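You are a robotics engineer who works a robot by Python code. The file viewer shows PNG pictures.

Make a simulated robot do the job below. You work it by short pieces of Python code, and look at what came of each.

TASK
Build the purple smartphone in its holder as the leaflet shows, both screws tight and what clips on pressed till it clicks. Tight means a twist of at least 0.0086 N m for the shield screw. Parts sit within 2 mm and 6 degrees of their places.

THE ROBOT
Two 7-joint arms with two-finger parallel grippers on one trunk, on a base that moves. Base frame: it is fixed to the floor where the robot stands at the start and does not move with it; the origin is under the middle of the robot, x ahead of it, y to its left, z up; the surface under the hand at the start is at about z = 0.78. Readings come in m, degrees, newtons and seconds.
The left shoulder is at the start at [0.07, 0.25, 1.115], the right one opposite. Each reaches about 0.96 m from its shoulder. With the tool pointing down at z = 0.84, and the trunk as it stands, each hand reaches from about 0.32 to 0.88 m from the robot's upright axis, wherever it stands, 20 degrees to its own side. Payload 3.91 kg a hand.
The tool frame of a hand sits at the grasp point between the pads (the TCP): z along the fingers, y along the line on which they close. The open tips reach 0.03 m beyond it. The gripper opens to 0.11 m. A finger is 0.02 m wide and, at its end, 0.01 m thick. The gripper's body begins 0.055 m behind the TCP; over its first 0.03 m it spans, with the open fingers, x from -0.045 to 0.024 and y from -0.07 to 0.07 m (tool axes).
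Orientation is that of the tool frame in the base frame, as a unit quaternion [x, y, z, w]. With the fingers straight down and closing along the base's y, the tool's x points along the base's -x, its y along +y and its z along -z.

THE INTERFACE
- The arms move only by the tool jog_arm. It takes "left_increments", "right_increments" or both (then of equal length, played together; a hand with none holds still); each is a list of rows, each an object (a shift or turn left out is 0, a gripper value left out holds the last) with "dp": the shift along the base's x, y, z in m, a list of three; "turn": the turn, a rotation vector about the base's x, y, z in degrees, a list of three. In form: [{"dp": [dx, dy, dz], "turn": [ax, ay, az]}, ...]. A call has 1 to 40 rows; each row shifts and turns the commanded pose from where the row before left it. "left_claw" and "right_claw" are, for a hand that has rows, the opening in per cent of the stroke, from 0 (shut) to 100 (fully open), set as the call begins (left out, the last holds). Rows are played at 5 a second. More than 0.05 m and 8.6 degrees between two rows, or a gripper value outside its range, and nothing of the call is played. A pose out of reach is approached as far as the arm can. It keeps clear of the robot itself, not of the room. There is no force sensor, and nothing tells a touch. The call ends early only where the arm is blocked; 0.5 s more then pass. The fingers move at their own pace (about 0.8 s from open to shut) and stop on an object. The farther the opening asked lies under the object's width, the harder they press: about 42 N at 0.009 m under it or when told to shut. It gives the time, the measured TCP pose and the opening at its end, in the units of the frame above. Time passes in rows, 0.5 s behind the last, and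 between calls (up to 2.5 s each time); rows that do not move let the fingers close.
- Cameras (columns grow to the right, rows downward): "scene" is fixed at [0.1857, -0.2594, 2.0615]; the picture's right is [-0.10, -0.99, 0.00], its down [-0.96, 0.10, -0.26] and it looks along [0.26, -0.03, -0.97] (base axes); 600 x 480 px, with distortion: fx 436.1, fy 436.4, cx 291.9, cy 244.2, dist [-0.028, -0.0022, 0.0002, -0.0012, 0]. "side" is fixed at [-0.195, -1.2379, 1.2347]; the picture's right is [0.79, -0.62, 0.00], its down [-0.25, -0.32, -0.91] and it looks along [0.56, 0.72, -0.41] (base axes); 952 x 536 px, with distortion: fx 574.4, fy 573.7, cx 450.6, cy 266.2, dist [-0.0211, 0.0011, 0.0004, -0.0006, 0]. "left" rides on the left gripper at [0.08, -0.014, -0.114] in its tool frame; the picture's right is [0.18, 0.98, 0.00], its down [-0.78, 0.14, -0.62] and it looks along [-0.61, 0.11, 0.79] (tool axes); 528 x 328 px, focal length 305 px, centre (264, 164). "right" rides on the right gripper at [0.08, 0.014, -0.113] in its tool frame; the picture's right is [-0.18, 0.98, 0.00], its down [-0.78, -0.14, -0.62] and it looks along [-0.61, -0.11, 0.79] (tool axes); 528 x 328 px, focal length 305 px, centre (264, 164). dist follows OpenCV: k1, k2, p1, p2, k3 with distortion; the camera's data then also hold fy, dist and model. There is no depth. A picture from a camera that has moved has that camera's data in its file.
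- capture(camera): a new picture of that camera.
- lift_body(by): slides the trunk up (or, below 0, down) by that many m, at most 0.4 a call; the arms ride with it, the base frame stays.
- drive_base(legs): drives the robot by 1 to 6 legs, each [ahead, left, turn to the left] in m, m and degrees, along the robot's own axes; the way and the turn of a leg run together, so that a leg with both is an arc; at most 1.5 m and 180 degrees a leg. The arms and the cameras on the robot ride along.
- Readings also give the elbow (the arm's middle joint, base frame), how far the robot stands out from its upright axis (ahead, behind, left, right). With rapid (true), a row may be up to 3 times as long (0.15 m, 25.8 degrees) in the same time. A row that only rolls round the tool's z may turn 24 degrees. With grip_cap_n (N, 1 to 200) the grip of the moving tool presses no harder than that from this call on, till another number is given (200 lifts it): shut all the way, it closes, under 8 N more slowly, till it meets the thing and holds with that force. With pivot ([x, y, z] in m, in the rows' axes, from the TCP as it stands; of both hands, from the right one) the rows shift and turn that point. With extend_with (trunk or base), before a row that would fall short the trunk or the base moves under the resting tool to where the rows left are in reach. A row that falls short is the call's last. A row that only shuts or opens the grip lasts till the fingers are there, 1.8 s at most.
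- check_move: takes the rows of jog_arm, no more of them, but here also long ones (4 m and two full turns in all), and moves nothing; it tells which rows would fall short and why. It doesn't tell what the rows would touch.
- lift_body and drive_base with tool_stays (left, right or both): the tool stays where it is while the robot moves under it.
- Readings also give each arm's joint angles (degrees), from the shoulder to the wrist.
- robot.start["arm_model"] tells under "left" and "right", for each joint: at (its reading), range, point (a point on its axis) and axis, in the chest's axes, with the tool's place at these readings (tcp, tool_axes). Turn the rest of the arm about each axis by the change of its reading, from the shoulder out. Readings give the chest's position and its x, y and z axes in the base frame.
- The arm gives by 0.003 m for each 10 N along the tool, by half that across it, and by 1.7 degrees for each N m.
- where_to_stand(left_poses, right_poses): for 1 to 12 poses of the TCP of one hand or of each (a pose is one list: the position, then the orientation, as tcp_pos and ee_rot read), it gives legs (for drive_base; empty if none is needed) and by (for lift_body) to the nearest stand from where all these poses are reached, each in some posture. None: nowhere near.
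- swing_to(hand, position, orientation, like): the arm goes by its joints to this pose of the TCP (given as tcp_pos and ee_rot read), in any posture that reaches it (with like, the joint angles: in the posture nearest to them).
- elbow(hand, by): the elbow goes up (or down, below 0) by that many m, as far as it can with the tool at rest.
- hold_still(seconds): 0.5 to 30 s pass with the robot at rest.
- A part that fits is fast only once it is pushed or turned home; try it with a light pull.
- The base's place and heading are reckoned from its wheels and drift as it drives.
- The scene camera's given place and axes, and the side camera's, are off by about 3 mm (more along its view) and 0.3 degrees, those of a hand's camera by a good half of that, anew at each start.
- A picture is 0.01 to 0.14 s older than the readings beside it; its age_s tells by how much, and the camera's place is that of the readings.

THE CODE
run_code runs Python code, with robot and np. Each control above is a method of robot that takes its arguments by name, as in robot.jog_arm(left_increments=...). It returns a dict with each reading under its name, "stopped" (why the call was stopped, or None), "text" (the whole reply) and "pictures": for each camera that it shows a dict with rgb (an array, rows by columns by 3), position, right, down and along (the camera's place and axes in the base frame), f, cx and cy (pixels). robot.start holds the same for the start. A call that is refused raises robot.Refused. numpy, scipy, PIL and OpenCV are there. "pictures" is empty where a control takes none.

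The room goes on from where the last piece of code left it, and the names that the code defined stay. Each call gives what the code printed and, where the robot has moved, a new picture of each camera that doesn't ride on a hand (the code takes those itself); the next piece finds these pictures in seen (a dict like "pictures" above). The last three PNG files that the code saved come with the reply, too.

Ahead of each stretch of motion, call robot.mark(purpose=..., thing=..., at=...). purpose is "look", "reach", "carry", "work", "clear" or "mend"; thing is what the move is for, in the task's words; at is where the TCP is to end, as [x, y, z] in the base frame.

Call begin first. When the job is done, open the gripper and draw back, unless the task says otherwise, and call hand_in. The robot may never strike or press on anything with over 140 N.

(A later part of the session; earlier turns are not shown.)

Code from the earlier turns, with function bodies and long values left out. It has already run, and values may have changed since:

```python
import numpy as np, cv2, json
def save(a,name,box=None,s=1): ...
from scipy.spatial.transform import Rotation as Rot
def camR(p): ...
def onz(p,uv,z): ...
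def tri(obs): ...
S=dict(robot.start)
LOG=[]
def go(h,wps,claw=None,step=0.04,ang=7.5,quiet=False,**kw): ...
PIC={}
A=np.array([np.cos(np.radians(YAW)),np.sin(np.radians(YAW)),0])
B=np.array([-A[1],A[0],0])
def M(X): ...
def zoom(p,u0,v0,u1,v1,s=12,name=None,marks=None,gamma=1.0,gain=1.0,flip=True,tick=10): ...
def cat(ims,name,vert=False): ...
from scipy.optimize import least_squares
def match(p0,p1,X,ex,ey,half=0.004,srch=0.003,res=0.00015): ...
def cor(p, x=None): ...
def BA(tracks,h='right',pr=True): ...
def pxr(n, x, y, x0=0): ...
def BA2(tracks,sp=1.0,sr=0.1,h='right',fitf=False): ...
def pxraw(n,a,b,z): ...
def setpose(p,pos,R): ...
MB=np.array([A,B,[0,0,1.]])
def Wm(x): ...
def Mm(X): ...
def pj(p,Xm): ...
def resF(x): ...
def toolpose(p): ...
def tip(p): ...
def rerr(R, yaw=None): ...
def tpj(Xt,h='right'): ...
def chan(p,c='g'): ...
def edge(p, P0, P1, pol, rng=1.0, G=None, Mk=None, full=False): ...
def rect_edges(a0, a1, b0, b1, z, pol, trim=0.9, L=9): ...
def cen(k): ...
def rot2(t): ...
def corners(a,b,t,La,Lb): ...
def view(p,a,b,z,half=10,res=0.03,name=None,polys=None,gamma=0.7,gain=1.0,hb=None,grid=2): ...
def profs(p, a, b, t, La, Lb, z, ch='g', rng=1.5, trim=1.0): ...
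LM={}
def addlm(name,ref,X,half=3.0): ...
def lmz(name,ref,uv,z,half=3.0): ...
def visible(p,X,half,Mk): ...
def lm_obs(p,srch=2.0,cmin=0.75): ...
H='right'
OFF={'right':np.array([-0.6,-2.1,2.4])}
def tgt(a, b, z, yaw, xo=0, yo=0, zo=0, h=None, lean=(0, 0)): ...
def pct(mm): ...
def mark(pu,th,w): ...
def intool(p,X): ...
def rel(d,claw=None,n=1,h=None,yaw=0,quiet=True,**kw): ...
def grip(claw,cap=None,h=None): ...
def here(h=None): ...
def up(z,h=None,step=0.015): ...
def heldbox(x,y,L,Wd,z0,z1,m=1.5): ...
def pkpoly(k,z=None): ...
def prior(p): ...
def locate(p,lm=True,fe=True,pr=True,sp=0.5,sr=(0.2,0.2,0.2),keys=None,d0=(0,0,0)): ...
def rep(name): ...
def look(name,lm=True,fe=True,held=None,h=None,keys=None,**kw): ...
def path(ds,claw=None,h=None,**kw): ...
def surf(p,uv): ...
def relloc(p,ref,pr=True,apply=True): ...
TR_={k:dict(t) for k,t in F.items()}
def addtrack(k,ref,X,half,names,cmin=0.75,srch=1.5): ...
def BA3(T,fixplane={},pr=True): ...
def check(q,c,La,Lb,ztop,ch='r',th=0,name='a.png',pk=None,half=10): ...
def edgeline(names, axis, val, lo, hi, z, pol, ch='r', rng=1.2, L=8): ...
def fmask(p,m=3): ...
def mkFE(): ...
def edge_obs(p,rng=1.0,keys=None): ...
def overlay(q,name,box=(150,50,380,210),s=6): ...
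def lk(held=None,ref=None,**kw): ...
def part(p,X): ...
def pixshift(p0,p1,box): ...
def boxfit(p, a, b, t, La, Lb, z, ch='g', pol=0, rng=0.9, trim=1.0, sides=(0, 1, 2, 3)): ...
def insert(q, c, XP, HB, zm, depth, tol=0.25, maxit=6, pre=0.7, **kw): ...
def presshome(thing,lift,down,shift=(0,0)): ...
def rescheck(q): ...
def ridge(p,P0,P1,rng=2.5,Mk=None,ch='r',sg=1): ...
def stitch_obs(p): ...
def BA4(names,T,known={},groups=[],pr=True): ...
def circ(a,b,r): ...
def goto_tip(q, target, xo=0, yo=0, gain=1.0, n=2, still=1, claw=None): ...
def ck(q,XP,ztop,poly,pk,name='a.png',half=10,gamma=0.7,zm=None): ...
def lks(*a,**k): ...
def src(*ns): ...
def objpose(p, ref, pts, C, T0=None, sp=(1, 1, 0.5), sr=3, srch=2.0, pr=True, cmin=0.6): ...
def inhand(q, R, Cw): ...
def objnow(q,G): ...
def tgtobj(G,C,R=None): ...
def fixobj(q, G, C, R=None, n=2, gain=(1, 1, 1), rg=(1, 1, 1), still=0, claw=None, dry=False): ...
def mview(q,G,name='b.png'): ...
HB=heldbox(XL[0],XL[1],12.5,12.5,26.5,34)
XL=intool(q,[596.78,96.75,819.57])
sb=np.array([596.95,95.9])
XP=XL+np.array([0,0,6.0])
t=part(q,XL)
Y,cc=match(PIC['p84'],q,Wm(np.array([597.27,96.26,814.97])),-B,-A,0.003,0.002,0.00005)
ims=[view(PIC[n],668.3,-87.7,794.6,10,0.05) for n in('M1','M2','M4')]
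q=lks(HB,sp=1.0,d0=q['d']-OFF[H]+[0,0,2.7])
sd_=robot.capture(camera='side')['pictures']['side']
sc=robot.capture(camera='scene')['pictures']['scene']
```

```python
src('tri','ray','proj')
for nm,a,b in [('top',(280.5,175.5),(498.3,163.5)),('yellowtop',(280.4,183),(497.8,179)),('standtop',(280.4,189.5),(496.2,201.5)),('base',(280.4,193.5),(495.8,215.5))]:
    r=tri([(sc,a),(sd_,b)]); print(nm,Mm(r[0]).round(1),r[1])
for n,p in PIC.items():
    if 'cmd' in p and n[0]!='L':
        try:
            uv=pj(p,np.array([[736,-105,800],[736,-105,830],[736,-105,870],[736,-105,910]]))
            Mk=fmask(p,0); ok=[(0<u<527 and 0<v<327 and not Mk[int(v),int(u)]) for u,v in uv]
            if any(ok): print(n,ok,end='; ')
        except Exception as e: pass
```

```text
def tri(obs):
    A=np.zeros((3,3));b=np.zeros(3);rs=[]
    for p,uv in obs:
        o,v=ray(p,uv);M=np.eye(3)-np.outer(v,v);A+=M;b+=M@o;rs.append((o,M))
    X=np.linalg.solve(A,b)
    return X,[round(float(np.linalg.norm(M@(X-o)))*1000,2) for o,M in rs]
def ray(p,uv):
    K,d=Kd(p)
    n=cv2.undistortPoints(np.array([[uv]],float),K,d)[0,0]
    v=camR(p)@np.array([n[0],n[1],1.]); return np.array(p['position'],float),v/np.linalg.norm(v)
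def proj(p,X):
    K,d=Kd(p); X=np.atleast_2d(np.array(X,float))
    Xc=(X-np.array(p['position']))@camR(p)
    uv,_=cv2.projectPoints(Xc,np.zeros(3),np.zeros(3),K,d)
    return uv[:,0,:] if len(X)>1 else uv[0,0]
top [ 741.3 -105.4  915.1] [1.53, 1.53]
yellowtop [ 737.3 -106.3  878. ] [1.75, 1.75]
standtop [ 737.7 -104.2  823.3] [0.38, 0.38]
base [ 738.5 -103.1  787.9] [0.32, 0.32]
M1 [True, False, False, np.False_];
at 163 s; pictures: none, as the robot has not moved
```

```python
robot.mark(purpose='clear',thing='big camera',at=[round(float(x),4) for x in up(824)[0]])
path([(0,0,6),(0,-2,9)])
OFF[H]=np.array([3.3,-3.2,2.2])
w=tgt(668.3,-87.7,797.5,-59.2,2.5,0)
mark('reach','small camera',tgt(668.3,-87.7,792.2,-59.2,2.5,0))
go(H,[tgt(635,-20,834,-40),tgt(662,-80,818,-59.2,2.5,0)+(0.03,),tgt(668.3,-87.7,806,-59.2,2.5,0)+(0.016,),w+(0.009,)],claw=pct(18),grip_cap_n=8)
q=lks(fe=False,sp=1.0); print([l[0] for l in q['lo']],S['right_elbow'])
save(q['rgb'],'a.png',s=2)
view(q,668.3,-87.7,794.6,14,0.04,'b.png',[corners(668.3,-87.7,30.8,9.5,9.5)])
```

```text
right t 167.4 pos [ 0.6276 -0.2428  0.8265] err mm [1.2 0.3 1.2] rot err [0.04 0.25 0.31] gap 0.0181 stopped None
  p87 tip [669.58 -89.85 797.5 ] yaw,lean [-59.2   0.   -0. ] slack [ 0. -0.  0.] lm 0 edges 0 res None
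[] [0.3609, -0.5047, 1.0261]
at 168 s; pictures: scene, side, a.png, b.png
```

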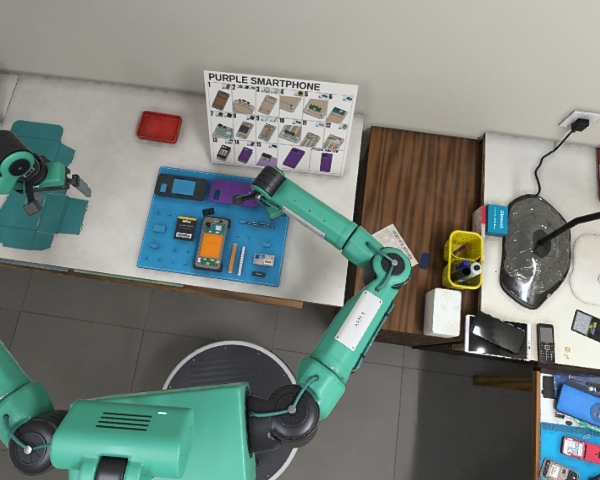

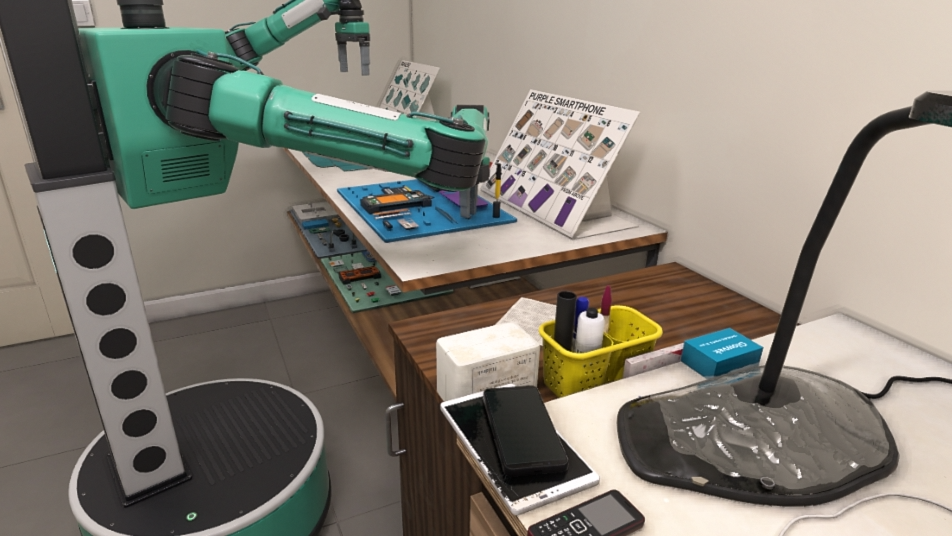

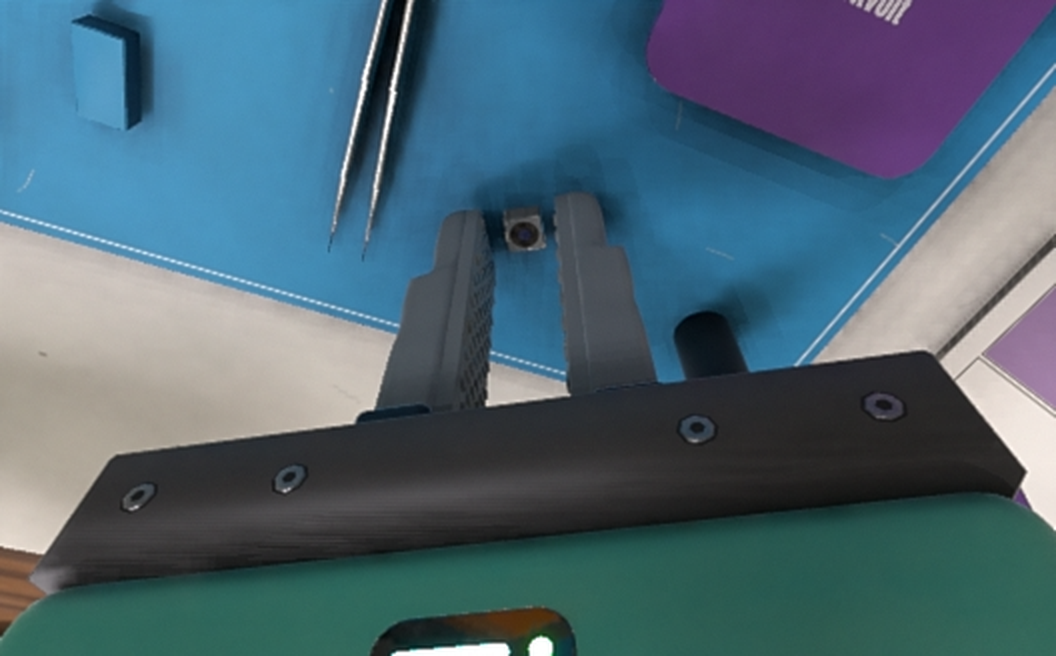

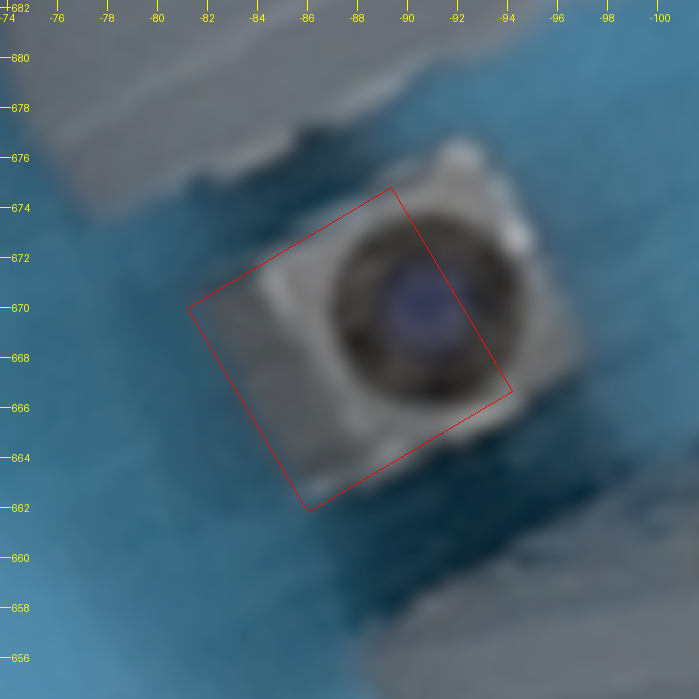

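```python
print({k:(v[0].round(1).tolist(),v[1]) for k,v in LM.items()})
locate(q,fe=False,sp=1.5,d0=(-1.6,3.0,-0.3))
print(tip(q))
ims=[view(PIC[n],650,-80,788.9,95,0.3,hb=70,grid=20) for n in('p87','M1','M4')]; cat(ims,'a.png')
```

```text
{'sh1': ([527.3, -107.6, 798.5], 'M4'), 'sh2': ([508.4, -59.8, 798.5], 'M4'), 'scam': ([668.3, -87.7, 794.6], 'M4'), 'speck': ([612.2, -70.4, 788.9], 'M4'), 'scr2': ([553.6, -58.8, 788.9], 'M2'), 'scr3': ([569.6, -22.4, 788.9], 'M2'), 'lens1': ([641.6, 115.2, 790.8], 'M2'), 'lens2': ([646.7, 100.4, 790.8], 'M2'), 'lcd': ([544.3, 75.9, 807.6], 'M3'), 'lark': ([712.0, -8.6, 800.5], 'M3'), 'bar1': ([515.0, -103.6, 798.5], 'M4'), 'bar2': ([515.0, -87.6, 798.5], 'M4'), 'ion': ([600.6, 165.5, 800.2], 'M2'), 'mah': ([587.1, 151.4, 800.2], 'M2'), 'bossR': ([599.7, 52.0, 812.3], 'M2'), 'bossL': ([580.8, 99.8, 812.3], 'M2'), 'spk2': ([467.7, 179.8, 788.9], 'N1'), 'scr4': ([450.5, 122.5, 788.9], 'N1'), 'bbar': ([556.3, 184.3, 800.3], 'N3'), 'bli': ([587.2, 185.1, 800.2], 'N3'), 'post1': ([473.6, 226.7, 796.3], 'N3'), 'post2': ([474.5, 185.6, 794.9], 'N3'), 'bion': ([600.7, 165.5, 800.2], 'N3'), 'btxt': ([575.0, 178.0, 800.2], 'p77')}
 located: shift [-1.24  2.92 -0.8 ] rot [0.   0.07 0.2 ] sd [0.11 0.27 0.51] lm ['scam', 'speck'] edges 0 med res 0.38
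[668.3405 -86.9273 796.6982]
at 168 s; pictures: a.png
```

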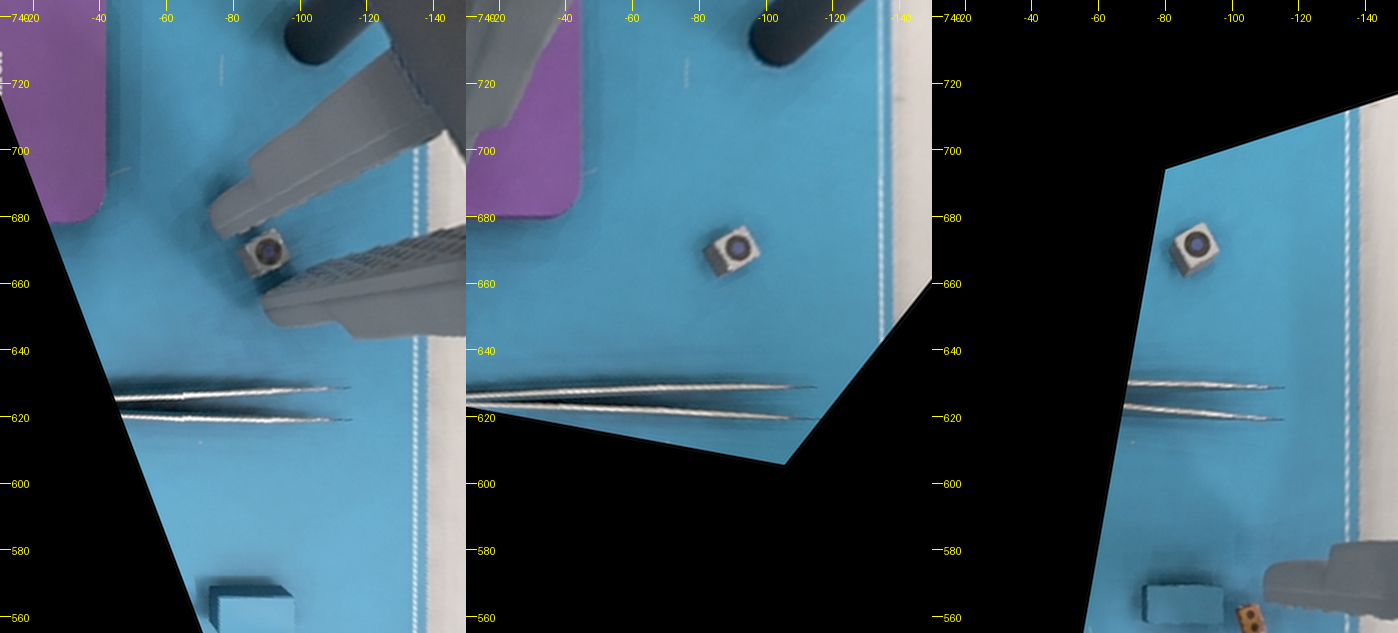

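```python
for k,X,hf in [('sA',(723.5,-76.8,788.9),5),('tw1',(628.7,-110,789.3),3.5),('tw2',(619,-110,789.3),3.5),('blk2',(565,-74,794.8),3.5),('blk3',(565,-93,794.8),3.5)]:
    addtrack(k,'p87',X,hf,['M1','M4'],cmin=0.55)
for k in('scam','speck'): X,ref,hf=LM[k]; addtrack(k,ref,X,hf,['p87'],cmin=0.55)
keep={n:(PIC[n]['position'].copy(),camR(PIC[n]).copy()) for n in('M1','M4')}
def locfix(p,keys,refs,sp=1.0,d0=(0,0,0)):
    # pose of p against tracks seen in fixed pictures refs (points free)
    pos0,R0_,tp=prior(p); keys=[k for k in keys if p['name'] in TR_[k] and any(n in TR_[k] for n in refs)]
    X0=np.array([Mm(tri([(PIC[n],uv) for n,uv in TR_[k].items() if n in refs+[p['name']]])[0]) for k in keys])
    def pose(x):
        dR=Rot.from_rotvec(x[3:6]@MB,degrees=True); return tp+Wm(x[:3])+dR.apply(pos0-tp),dR.as_matrix()@R0_
    def f(x):
        setpose(p,*pose(x)); X=x[6:].reshape(-1,3); r=[]
        for j,k in enumerate(keys):
            for n,uv in TR_[k].items():
                if n in refs+[p['name']]: r+=list((pj(PIC[n],X[j])-uv)/0.25)
        return np.r_[r,(x[:3]-d0)/sp,x[3:6]/0.25]
    o=least_squares(f,np.r_[d0,0,0,0,X0.ravel()],loss='soft_l1'); setpose(p,*pose(o.x)); p['d']=tip(p)-Mm(p['cmd'][0]+p['cmd'][1].apply([0,0,0.03]))
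    sd=np.sqrt(np.diag(np.linalg.inv(o.jac.T@o.jac)))[:6]; X=dict(zip(keys,o.x[6:].reshape(-1,3)))
    print('\n tip',tip(p).round(2),'x',o.x[:6].round(2),'sd',sd.round(2),{k:v.round(2).tolist() for k,v in X.items()}); return X
Xf=locfix(q,['sA','tw1','tw2','blk2','blk3','scam','speck'],['M1','M4','s1','s2'],sp=1.5,d0=(-1,2,-0.5))
for k in ('sA','tw1','tw2','blk2'):
    if k in Xf: addlm(k,'p87',Xf[k],4)
boxfit(q,*Xf['scam'][:2],30.8,9.5,9.5,794.4,'r',rng=0.8); profs(q,*Xf['scam'][:2],30.8,9.5,9.5,794.4,'r',rng=3.5)
```

```text
sA ['p87', 'M1']; tw1 ['p87']; tw2 ['p87']; blk2 ['p87', 'M4']; blk3 ['p87']; scam ['M1', 'M2', 'M4', 'S0', 's1', 's2', 'p87']; speck ['M2', 'M4', 's1', 's2', 'p87']; 
 tip [668.48 -87.31 795.89] x [-1.1   2.53 -1.61  0.01  0.06  0.2 ] sd [0.21 0.26 0.57 0.25 0.25 0.14] {'sA': [724.1, -77.57, 787.25], 'blk2': [565.37, -74.22, 794.41], 'scam': [668.27, -87.72, 794.72], 'speck': [612.37, -70.55, 788.22]}
   -b off 0.15 turn 26.7 n 2 sd 0.00
   -a off -0.04 turn 28.9 n 2 sd 0.00
   +b off 0.32 turn 32.5 n 2 sd 0.00
   +a slope 0.08 [(-2.12, 16), (-0.83, 38), (0.37, -48), (1.03, -50), (3.37, 27)]
   -b slope -0.58 [(-1.01, 30), (0.22, -53)]
   -a slope -0.14 [(-1.34, 34), (-0.05, -77)]
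   +b slope 0.52 [(-1.04, 37), (0.34, -34), (3.13, -20)]
at 168 s; pictures: none, as the robot has not moved
```

```python
locate(q,fe=False,sp=0.3,d0=(-1.2,2.8,-1.1),lm=False); 
for k in('sA','blk2'): LM.pop(k,None)
# lens as seen, 1.8 mm under the tips
zl=tip(q)[2]-1.8; uv=TR_['scam']['p87']; XS=Mm(onz(q,uv,zl/1000)); print(XS,intool(q,XS))
addlm('scam','p87',XS,4)
for k,X,hf in [('sA',(723.5,-76.8),5),('tw1',(628.7,-110),3.5),('tw2',(619,-110),3.5),('speck',(612.2,-70.4),2),('sB',(693,-46),3)]: addlm(k,'p87',(*X,zl-5.7),hf)
OFF[H]=q['d'].copy()
goto_tip(q,[XS[0],XS[1],zl-2.4],2.5,0,n=2,still=0,claw=pct(14))
q=lks(fe=False,sp=0.6); pre=q; print([l[0] for l in q['lo']])
e=intool(q,XS); print(e)
if abs(e[0]-2.5)<1.0 and abs(e[1])<0.9 and abs(e[2]-27.6)<0.5:
    grip(0,8); LM.pop('scam')
    q=lks(fe=False,sp=0.4,d0=q['d']-OFF[H])
cat([view(p,*XS,12,0.04,polys=[corners(*XS[:2],30.8,9.5,9.5)]) for p in(pre,q)],'b.png')
```

```text
located: shift [-1.2  2.8 -1.1] rot [0. 0. 0.] sd [0.3 0.3 0.3] lm [] edges 0 med res None
[668.2739 -87.8128 794.6   ] [-0.6031 -0.4832 31.8   ]
  p88 tip [669.7  -90.77 791.85] yaw,lean [-59.79   0.07   2.3 ] slack [ 0.05 -0.55  0.17] lm 6 edges 0 res 0.23
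['scam', 'speck', 'sA', 'tw1', 'tw2', 'sB']
[ 3.3663  0.3161 27.3727]
 gap 0.009 t 170.7
  p89 tip [669.58 -90.63 792.24] yaw,lean [-59.36  -0.01   0.13] slack [-0.08 -0.4   0.55] lm 5 edges 0 res 0.47
at 171 s; pictures: scene, side, b.png
```

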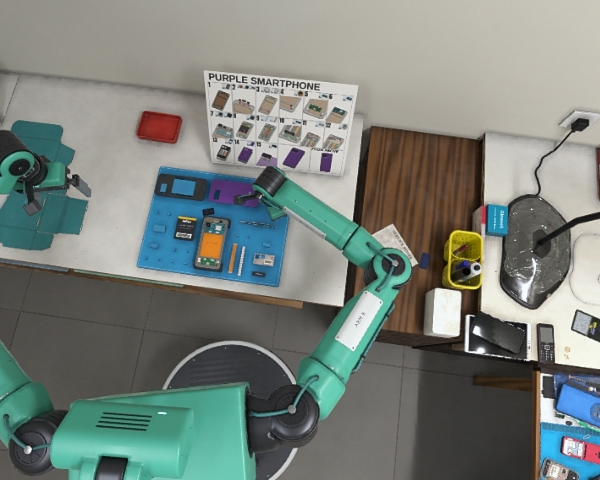

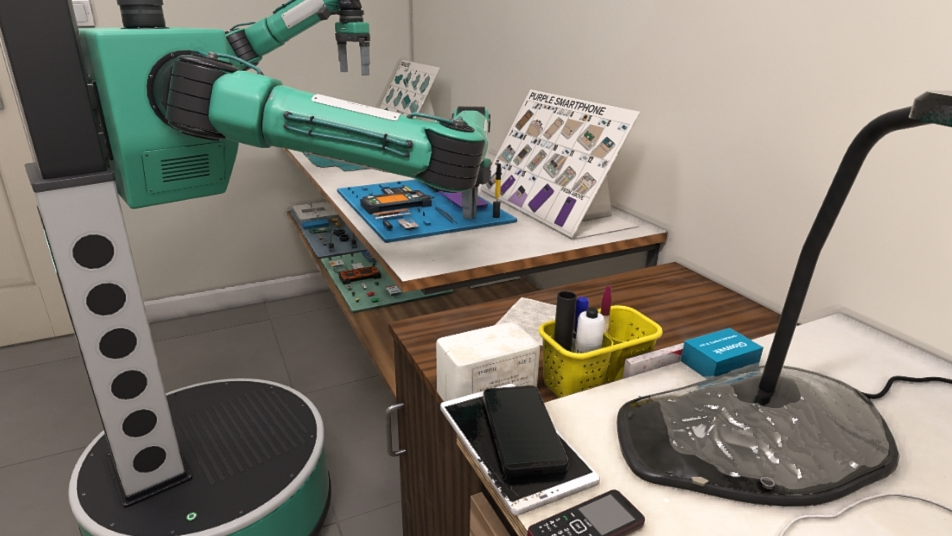

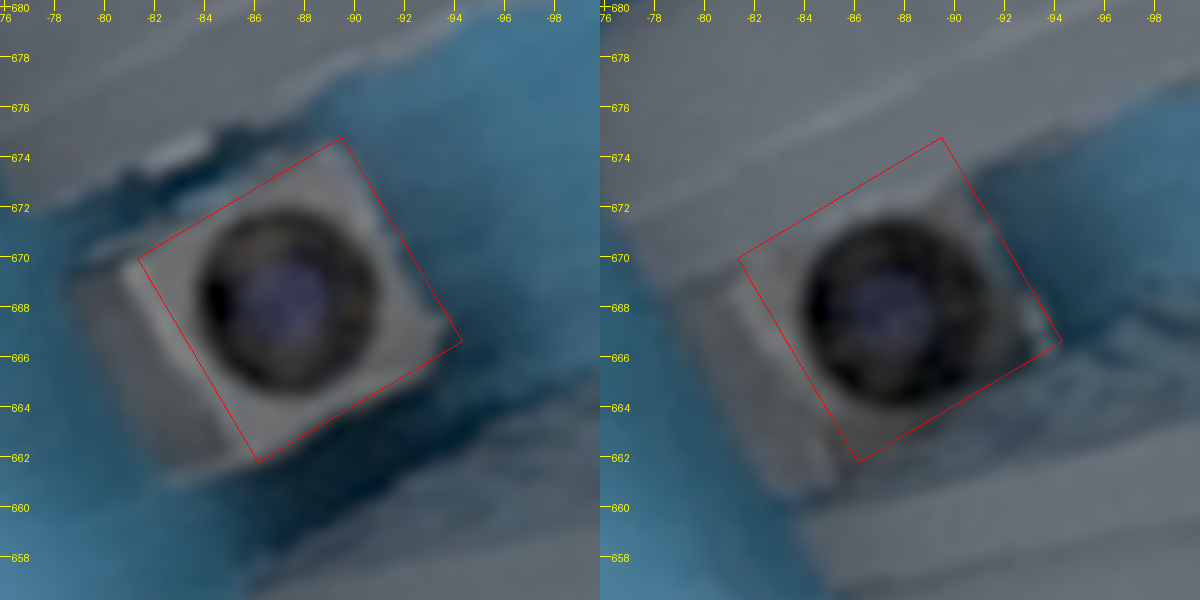

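```python
for l in LOG[-3:]: print(l[6],(Mm(l[3])-Mm(l[1])).round(2),(MB@(l[4]*l[2].inv()).as_rotvec(degrees=True)).round(2))
print(pixshift(sd_,seen['side'],(493,160,505,200)),pixshift(PIC['p88'],PIC['p89'],(150,10,215,130)))
XL=intool(q,[667.8,-87.5,794.6]); print(XL)
HB=heldbox(XL[0],XL[1],9.5,9.5,27,33.5)
ss=np.array([598.0,79.97]); OFF[H]=np.array([3.1,-2.3,2.0])
mark('carry','small camera',tgt(*ss,811.4,-90,XL[0],XL[1]))
go(H,[up(800,step=0.008),tgt(655,-62,818,-63)+(0.03,),tgt(604,60,827,-90,XL[0],XL[1]),tgt(ss[0]+0.5,ss[1]-2,822,-90,XL[0],XL[1])+(0.02,),tgt(*ss,816.5,-90,XL[0],XL[1])+(0.007,)])
q=lks(HB,sp=1.0); rescheck(q)
t=part(q,XL); print(t)
overlay(q,'a.png',(180,40,350,170),6)
cat([view(q,*t,12,0.04,polys=[corners(t[0],t[1],0,9.5,9.5)]),view(q,*ss,809.9,12,0.04,polys=[corners(*ss,0,10.4,10.4)])],'b.png')
```

```text
167.4 [1.12 0.56 1.2 ] [-0.02  0.26  0.31]
169.0 [ 0.92 -1.75  1.  ] [ 0.   -0.   -0.17]
170.7 [ 1.02 -1.31  1.2 ] [-0.23  0.34 -0.01]
(np.float64(0.0), np.float64(0.0), 0.99) (np.float64(0.875), np.float64(-0.375), 0.98)
[ 3.6031  0.0698 27.6484]
right t 173.7 pos [ 0.5987 -0.0648  0.8454] err mm [2.3 0.7 0.9] rot err [-0.19  0.43 -0.01] gap 0.009 stopped None
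  p90 tip [597.32  77.25 815.82] yaw,lean [-89.96  -0.49  -0.65] slack [-0.61  0.89 -0.68] lm 3 edges 98 res 1.16
{('bat', (1, 0)): (0.01, 6), ('bat', (0, -1)): (-0.3, 11), ('bat', (-1, 0)): (0.11, 12), ('bat', (0, 1)): (0.16, 15), ('rim', (1, 0)): (0.04, 10), ('rim', (0, -1)): (0.07, 12), ('rim', (-1, 0)): (-0.13, 9), ('rim', (0, 1)): (-0.09, 23)}
[597.4063  80.8837 818.131 ]
at 174 s; pictures: scene, side, a.png, b.png
```

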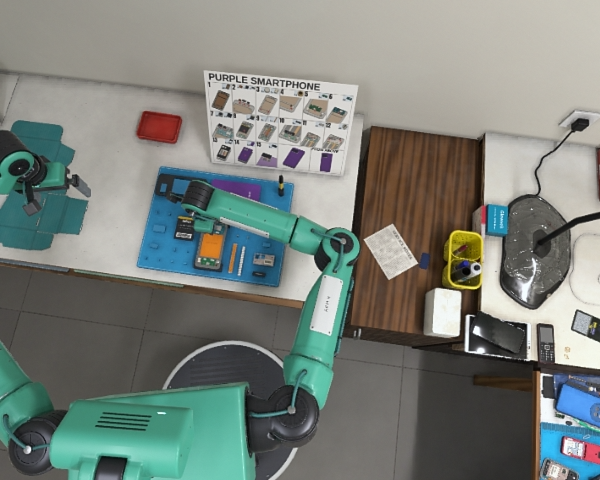

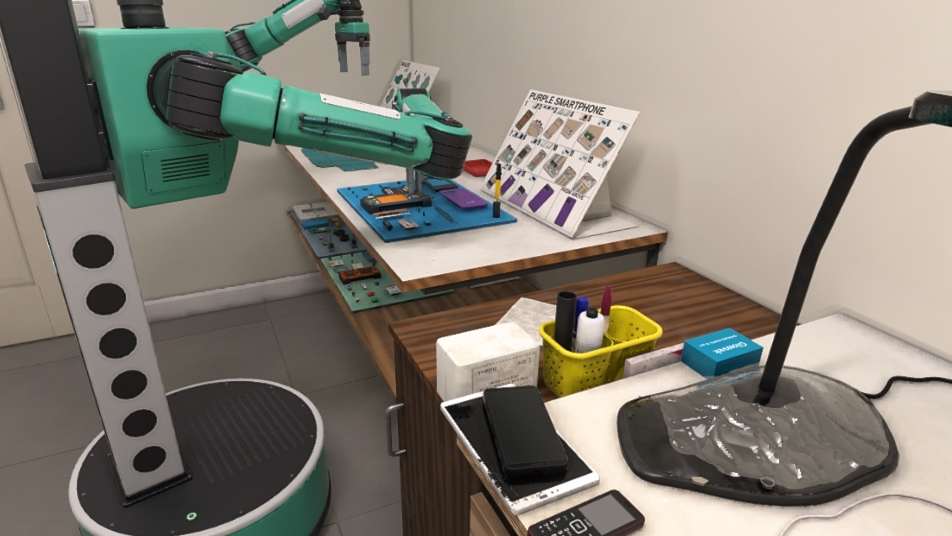

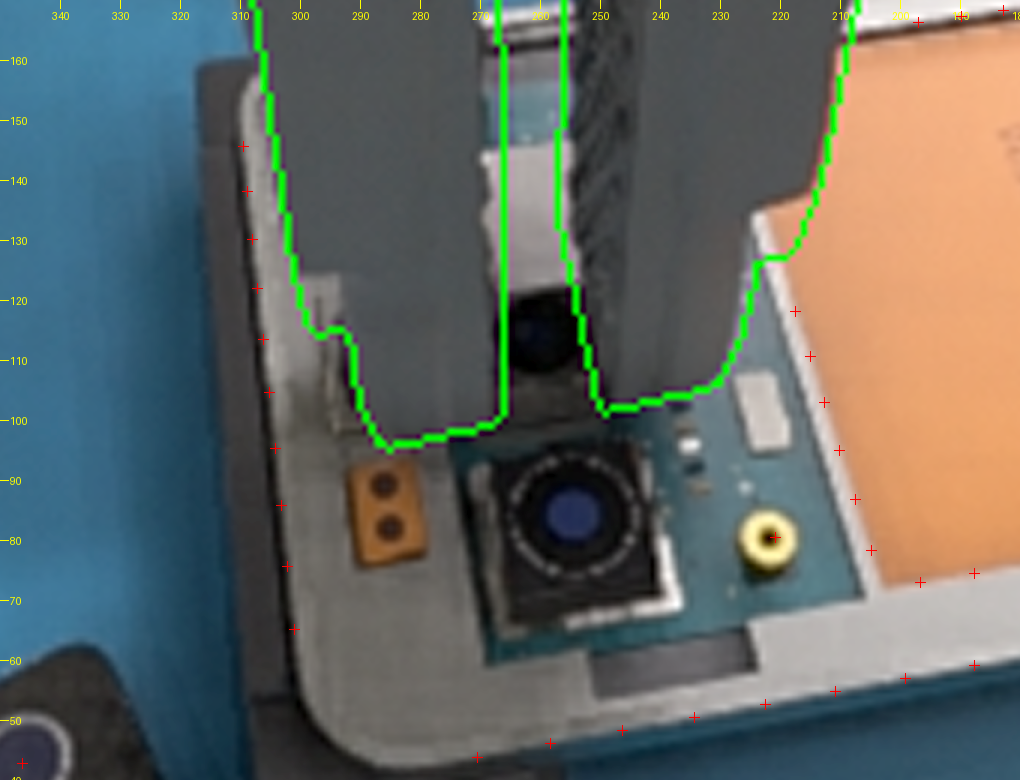

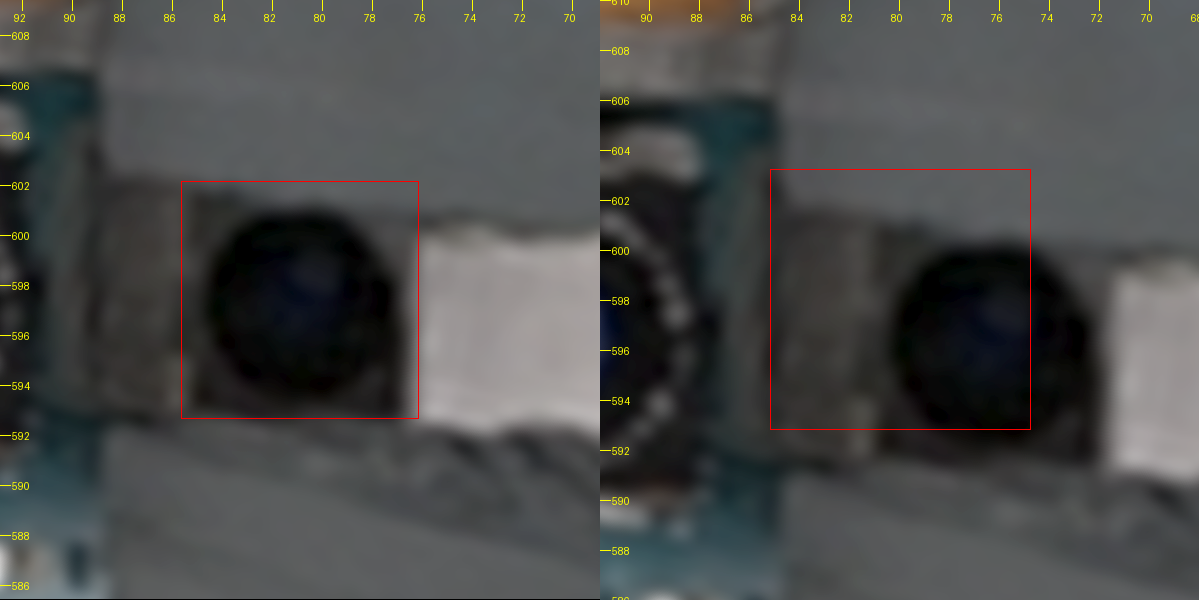

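```python
ss=np.array([597.9,80.0]); XP=XL+np.array([0,0,5.7]); OFF[H]=q['d'].copy()
q=insert(q,ss,XP,HB,809.9,1.2,tol=0.25,maxit=3,pre=0.3)
t=part(q,XL); print(t)
cat([view(q,*t,12,0.04,polys=[corners(t[0],t[1],0,9.5,9.5)],gamma=0.55),view(q,*ss,809.9,12,0.04,polys=[corners(*ss,0,10.4,10.4)],gamma=0.55)],'b.png')
```

```text
err [ 0.54 -0.82] bottom 2.53 cmd 2.57
  p91 tip [598.46  76.23 814.2 ] yaw,lean [-89.97  -0.4   -0.72] slack [ 0.6  -0.21  0.41] lm 3 edges 94 res 1.16
   err [-0.6   0.21] bottom 0.91 cmd 0.54
  p92 tip [598.24  76.3  813.33] yaw,lean [-89.95  -0.41  -0.7 ] slack [ 0.98 -0.34 -0.05] lm 3 edges 96 res 1.01
   err [-0.38  0.14] bottom 0.04 cmd 0.13
  p93 tip [597.93  76.17 812.13] yaw,lean [-89.91  -0.25  -0.75] slack [ 1.1  -0.62  0.38] lm 3 edges 92 res 0.97
   not in yet [-0.08  0.27] -1.17
[598.0066  79.8044 814.4301]
at 176 s; pictures: scene, side, b.png
```

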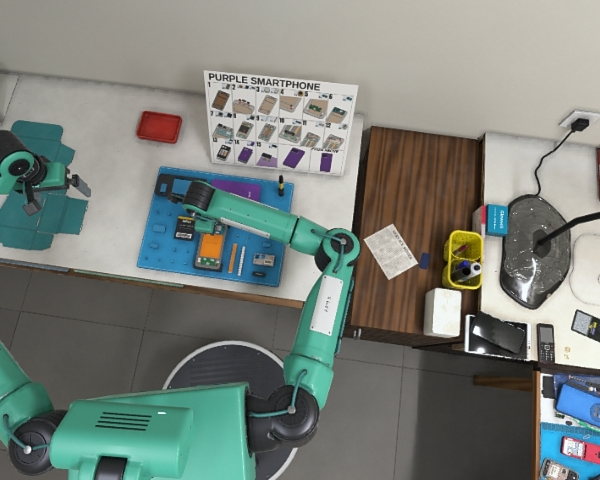

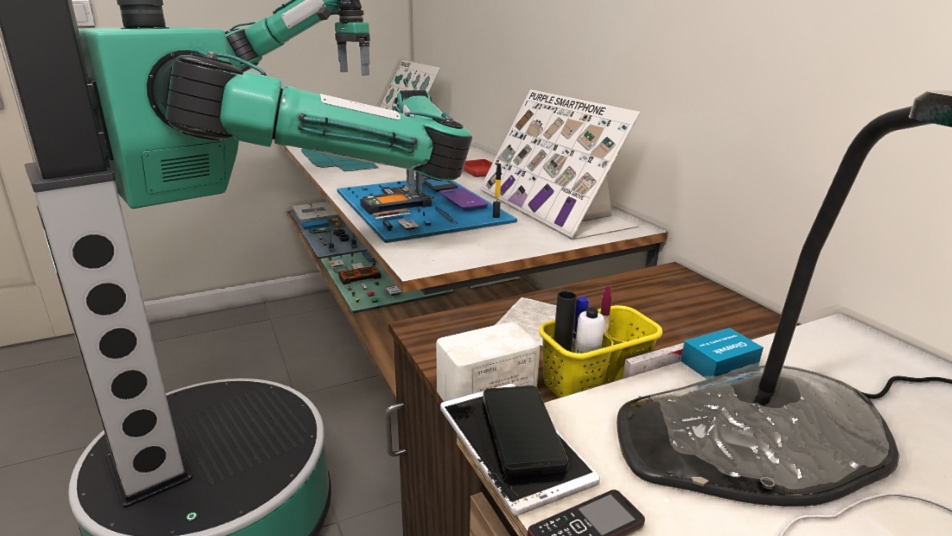

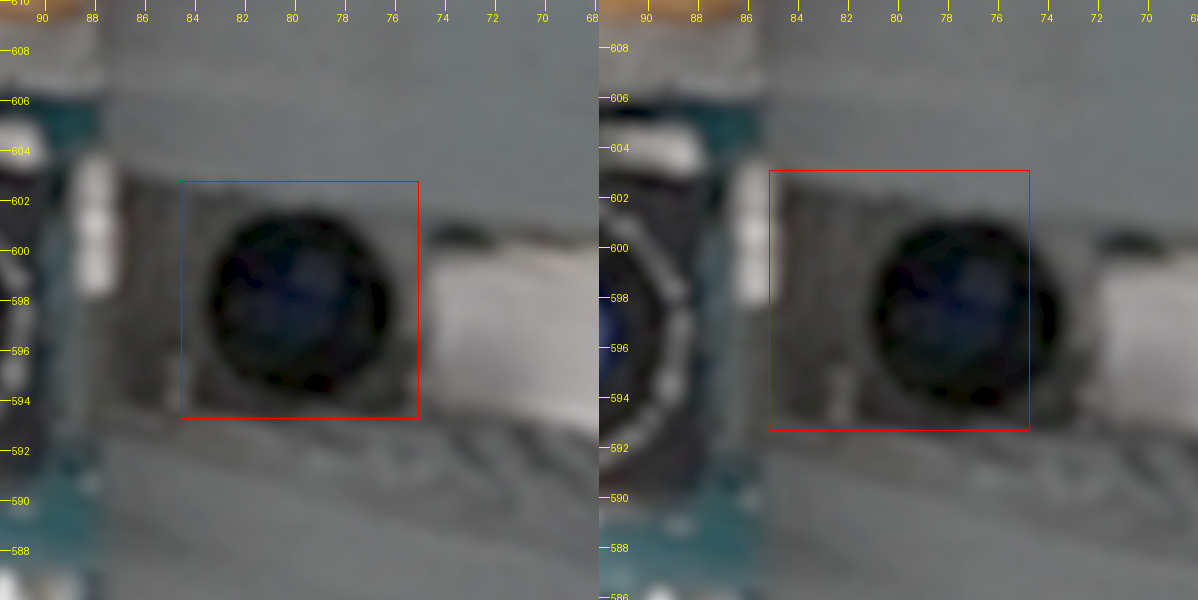

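```python
path([(0,0.2,-0.6)])
grip(pct(13.5))
q=lks(HB,sp=0.6,d0=q['d']-OFF[H]); qs=q
cat([view(q,*ss,813.8,12,0.04,polys=[corners(*ss,0,9.5,9.5)],gamma=0.55),view(q,*ss,809.9,12,0.04,polys=[corners(*ss,0,10.4,10.4)],gamma=0.55)],'b.png')
Y,cc=match(PIC['p93'],q,Wm(np.array([597.9,79.8,814.43])),-B,-A,0.004,0.002,0.00005); print(Mm(Y),cc)
# battery, from the stored pictures
for n in ['p77','N3','p80','s12']:
    print(n); boxfit(PIC[n],579.5,167,0,71,57.6,800.2,'b',rng=3)
cat([view(PIC[n],579.5,167,800.2,46,0.15,hb=40,grid=10) for n in('p77','N3','p80')],'a.png')
```

```text
gap 0.013 t 177.1
  p94 tip [597.18  76.51 812.03] yaw,lean [-89.87  -0.14  -0.8 ] slack [ 0.34 -0.49  0.88] lm 3 edges 85 res 1.1
[597.3857  80.4411 814.43  ] 0.9383986
p77
   +a off -0.45 turn 0.3 n 18 sd 0.37
   +b off 0.90 turn -1.7 n 15 sd 1.11
N3
   +a off -0.44 turn 0.8 n 18 sd 0.51
   -b off 1.17 turn 0.6 n 21 sd 0.97
   -a off -0.10 turn 2.9 n 17 sd 1.24
   +b off -1.00 turn -0.1 n 23 sd 0.91
p80
   +a off 0.31 turn 0.0 n 18 sd 0.59
   -b off 1.76 turn 0.7 n 20 sd 0.34
   +b off -1.35 turn 0.1 n 17 sd 0.08
s12
   +a off -0.82 turn -1.1 n 18 sd 0.52
   -b off 0.59 turn -1.0 n 21 sd 1.17
   -a off 0.70 turn -1.1 n 18 sd 0.25
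   +b off -1.37 turn 0.4 n 23 sd 0.09
at 178 s; pictures: scene, side, b.png, a.png
```

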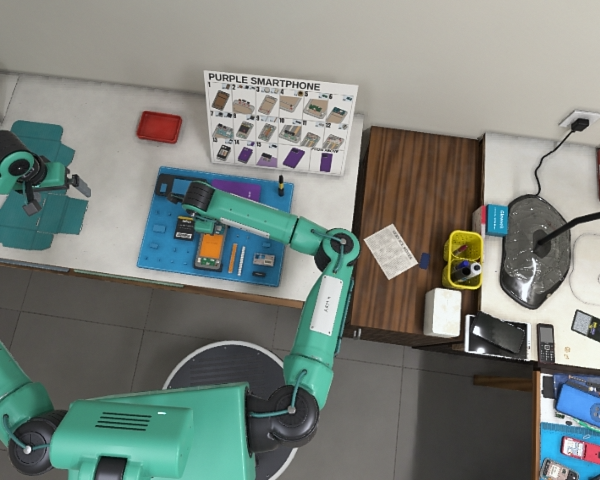

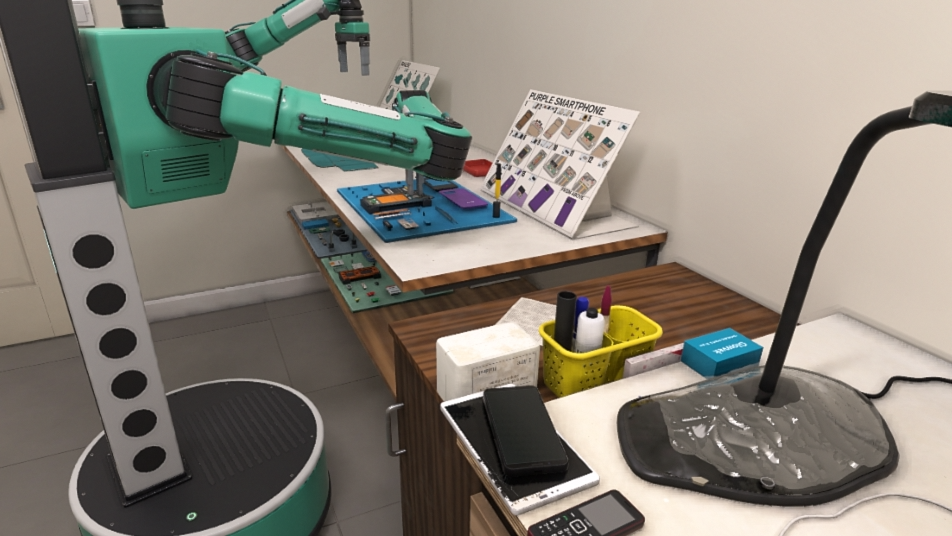

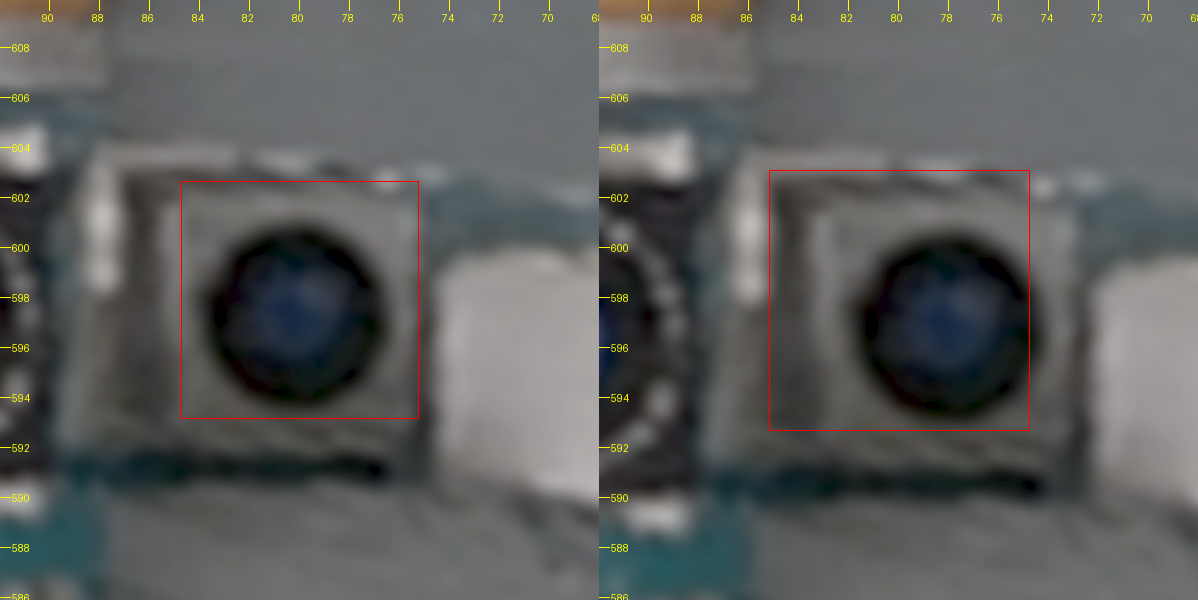

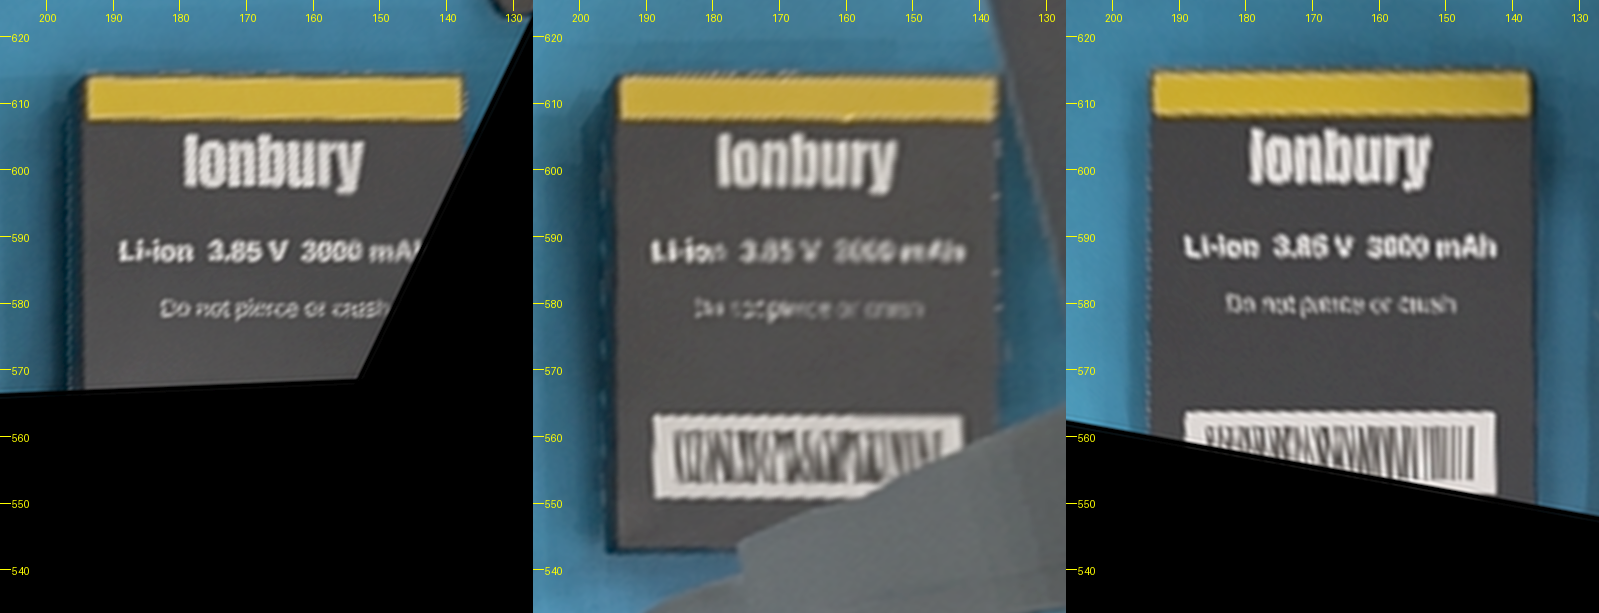

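```python
mark('work','small camera',tgt(597.6,76.5,813.8,-90))
path([(0,0,4.0)])
path([(0.2,0,0),(0,0,0),(0,0,-1.6),(0,0,-1.6),(0,0,-1.5)],claw=0)
q=lks(HB,sp=1.0,d0=q['d']-OFF[H]+[0,0,2.7]); print(S['right_finger_gap'])
robot.mark(purpose='clear',thing='small camera',at=[round(float(x),4) for x in up(824)[0]])
path([(0,0,6),(0,2,7)])
OFF[H]=np.array([2.7,-1.9,1.7])
w=tgt(578.9,165.85,801.5,-90)
mark('reach','battery',tgt(578.9,165.85,798.2,-90))
go(H,[tgt(584,135,826,-90)+(0.025,),tgt(579,160,817,-90)+(0.028,),tgt(578.9,165.85,809,-90)+(0.012,),w+(0.008,)],claw=pct(80),grip_cap_n=10)
q=lks(fe=True,sp=1.2); print([l[0] for l in q['lo']]); rescheck(q)
save(q['rgb'],'a.png',s=2)
view(q,578.9,165.85,800.25,44,0.1,'b.png',[corners(578.9,165.85,0,71.3,57.3)],hb=40,grid=5)
profs(q,578.9,165.85,0,71.3,57.3,800.25,'b',rng=3,trim=3)
```

```text
p95 tip [597.29  76.53 813.96] yaw,lean [-89.96  -0.4   -0.51] slack [ 0.26 -0.46  3.51] lm 3 edges 96 res 0.98
0.0
right t 183.3 pos [0.6012 0.0251 0.8299] err mm [ 1.6 -0.4  0.1] rot err [-0.23  0.11  0.15] gap 0.0797 stopped None
  p96 tip [579.21 166.73 801.33] yaw,lean [-89.72  -0.06   0.06] slack [ 0.31  0.88 -0.17] lm 9 edges 0 res 0.34
['ion', 'mah', 'scr4', 'bbar', 'bli', 'post1', 'post2', 'bion', 'btxt']
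{}
   +a slope -0.14 [(-1.26, 35), (-0.48, -57), (0.51, 31)]
   -b slope -0.75 [(-0.03, -37), (1.26, 9)]
   -a slope -0.36 [(-0.42, -21), (0.33, 47)]
   +b slope 0.36 [(-0.12, -43), (1.47, 29)]
at 184 s; pictures: scene, side, a.png, b.png
```

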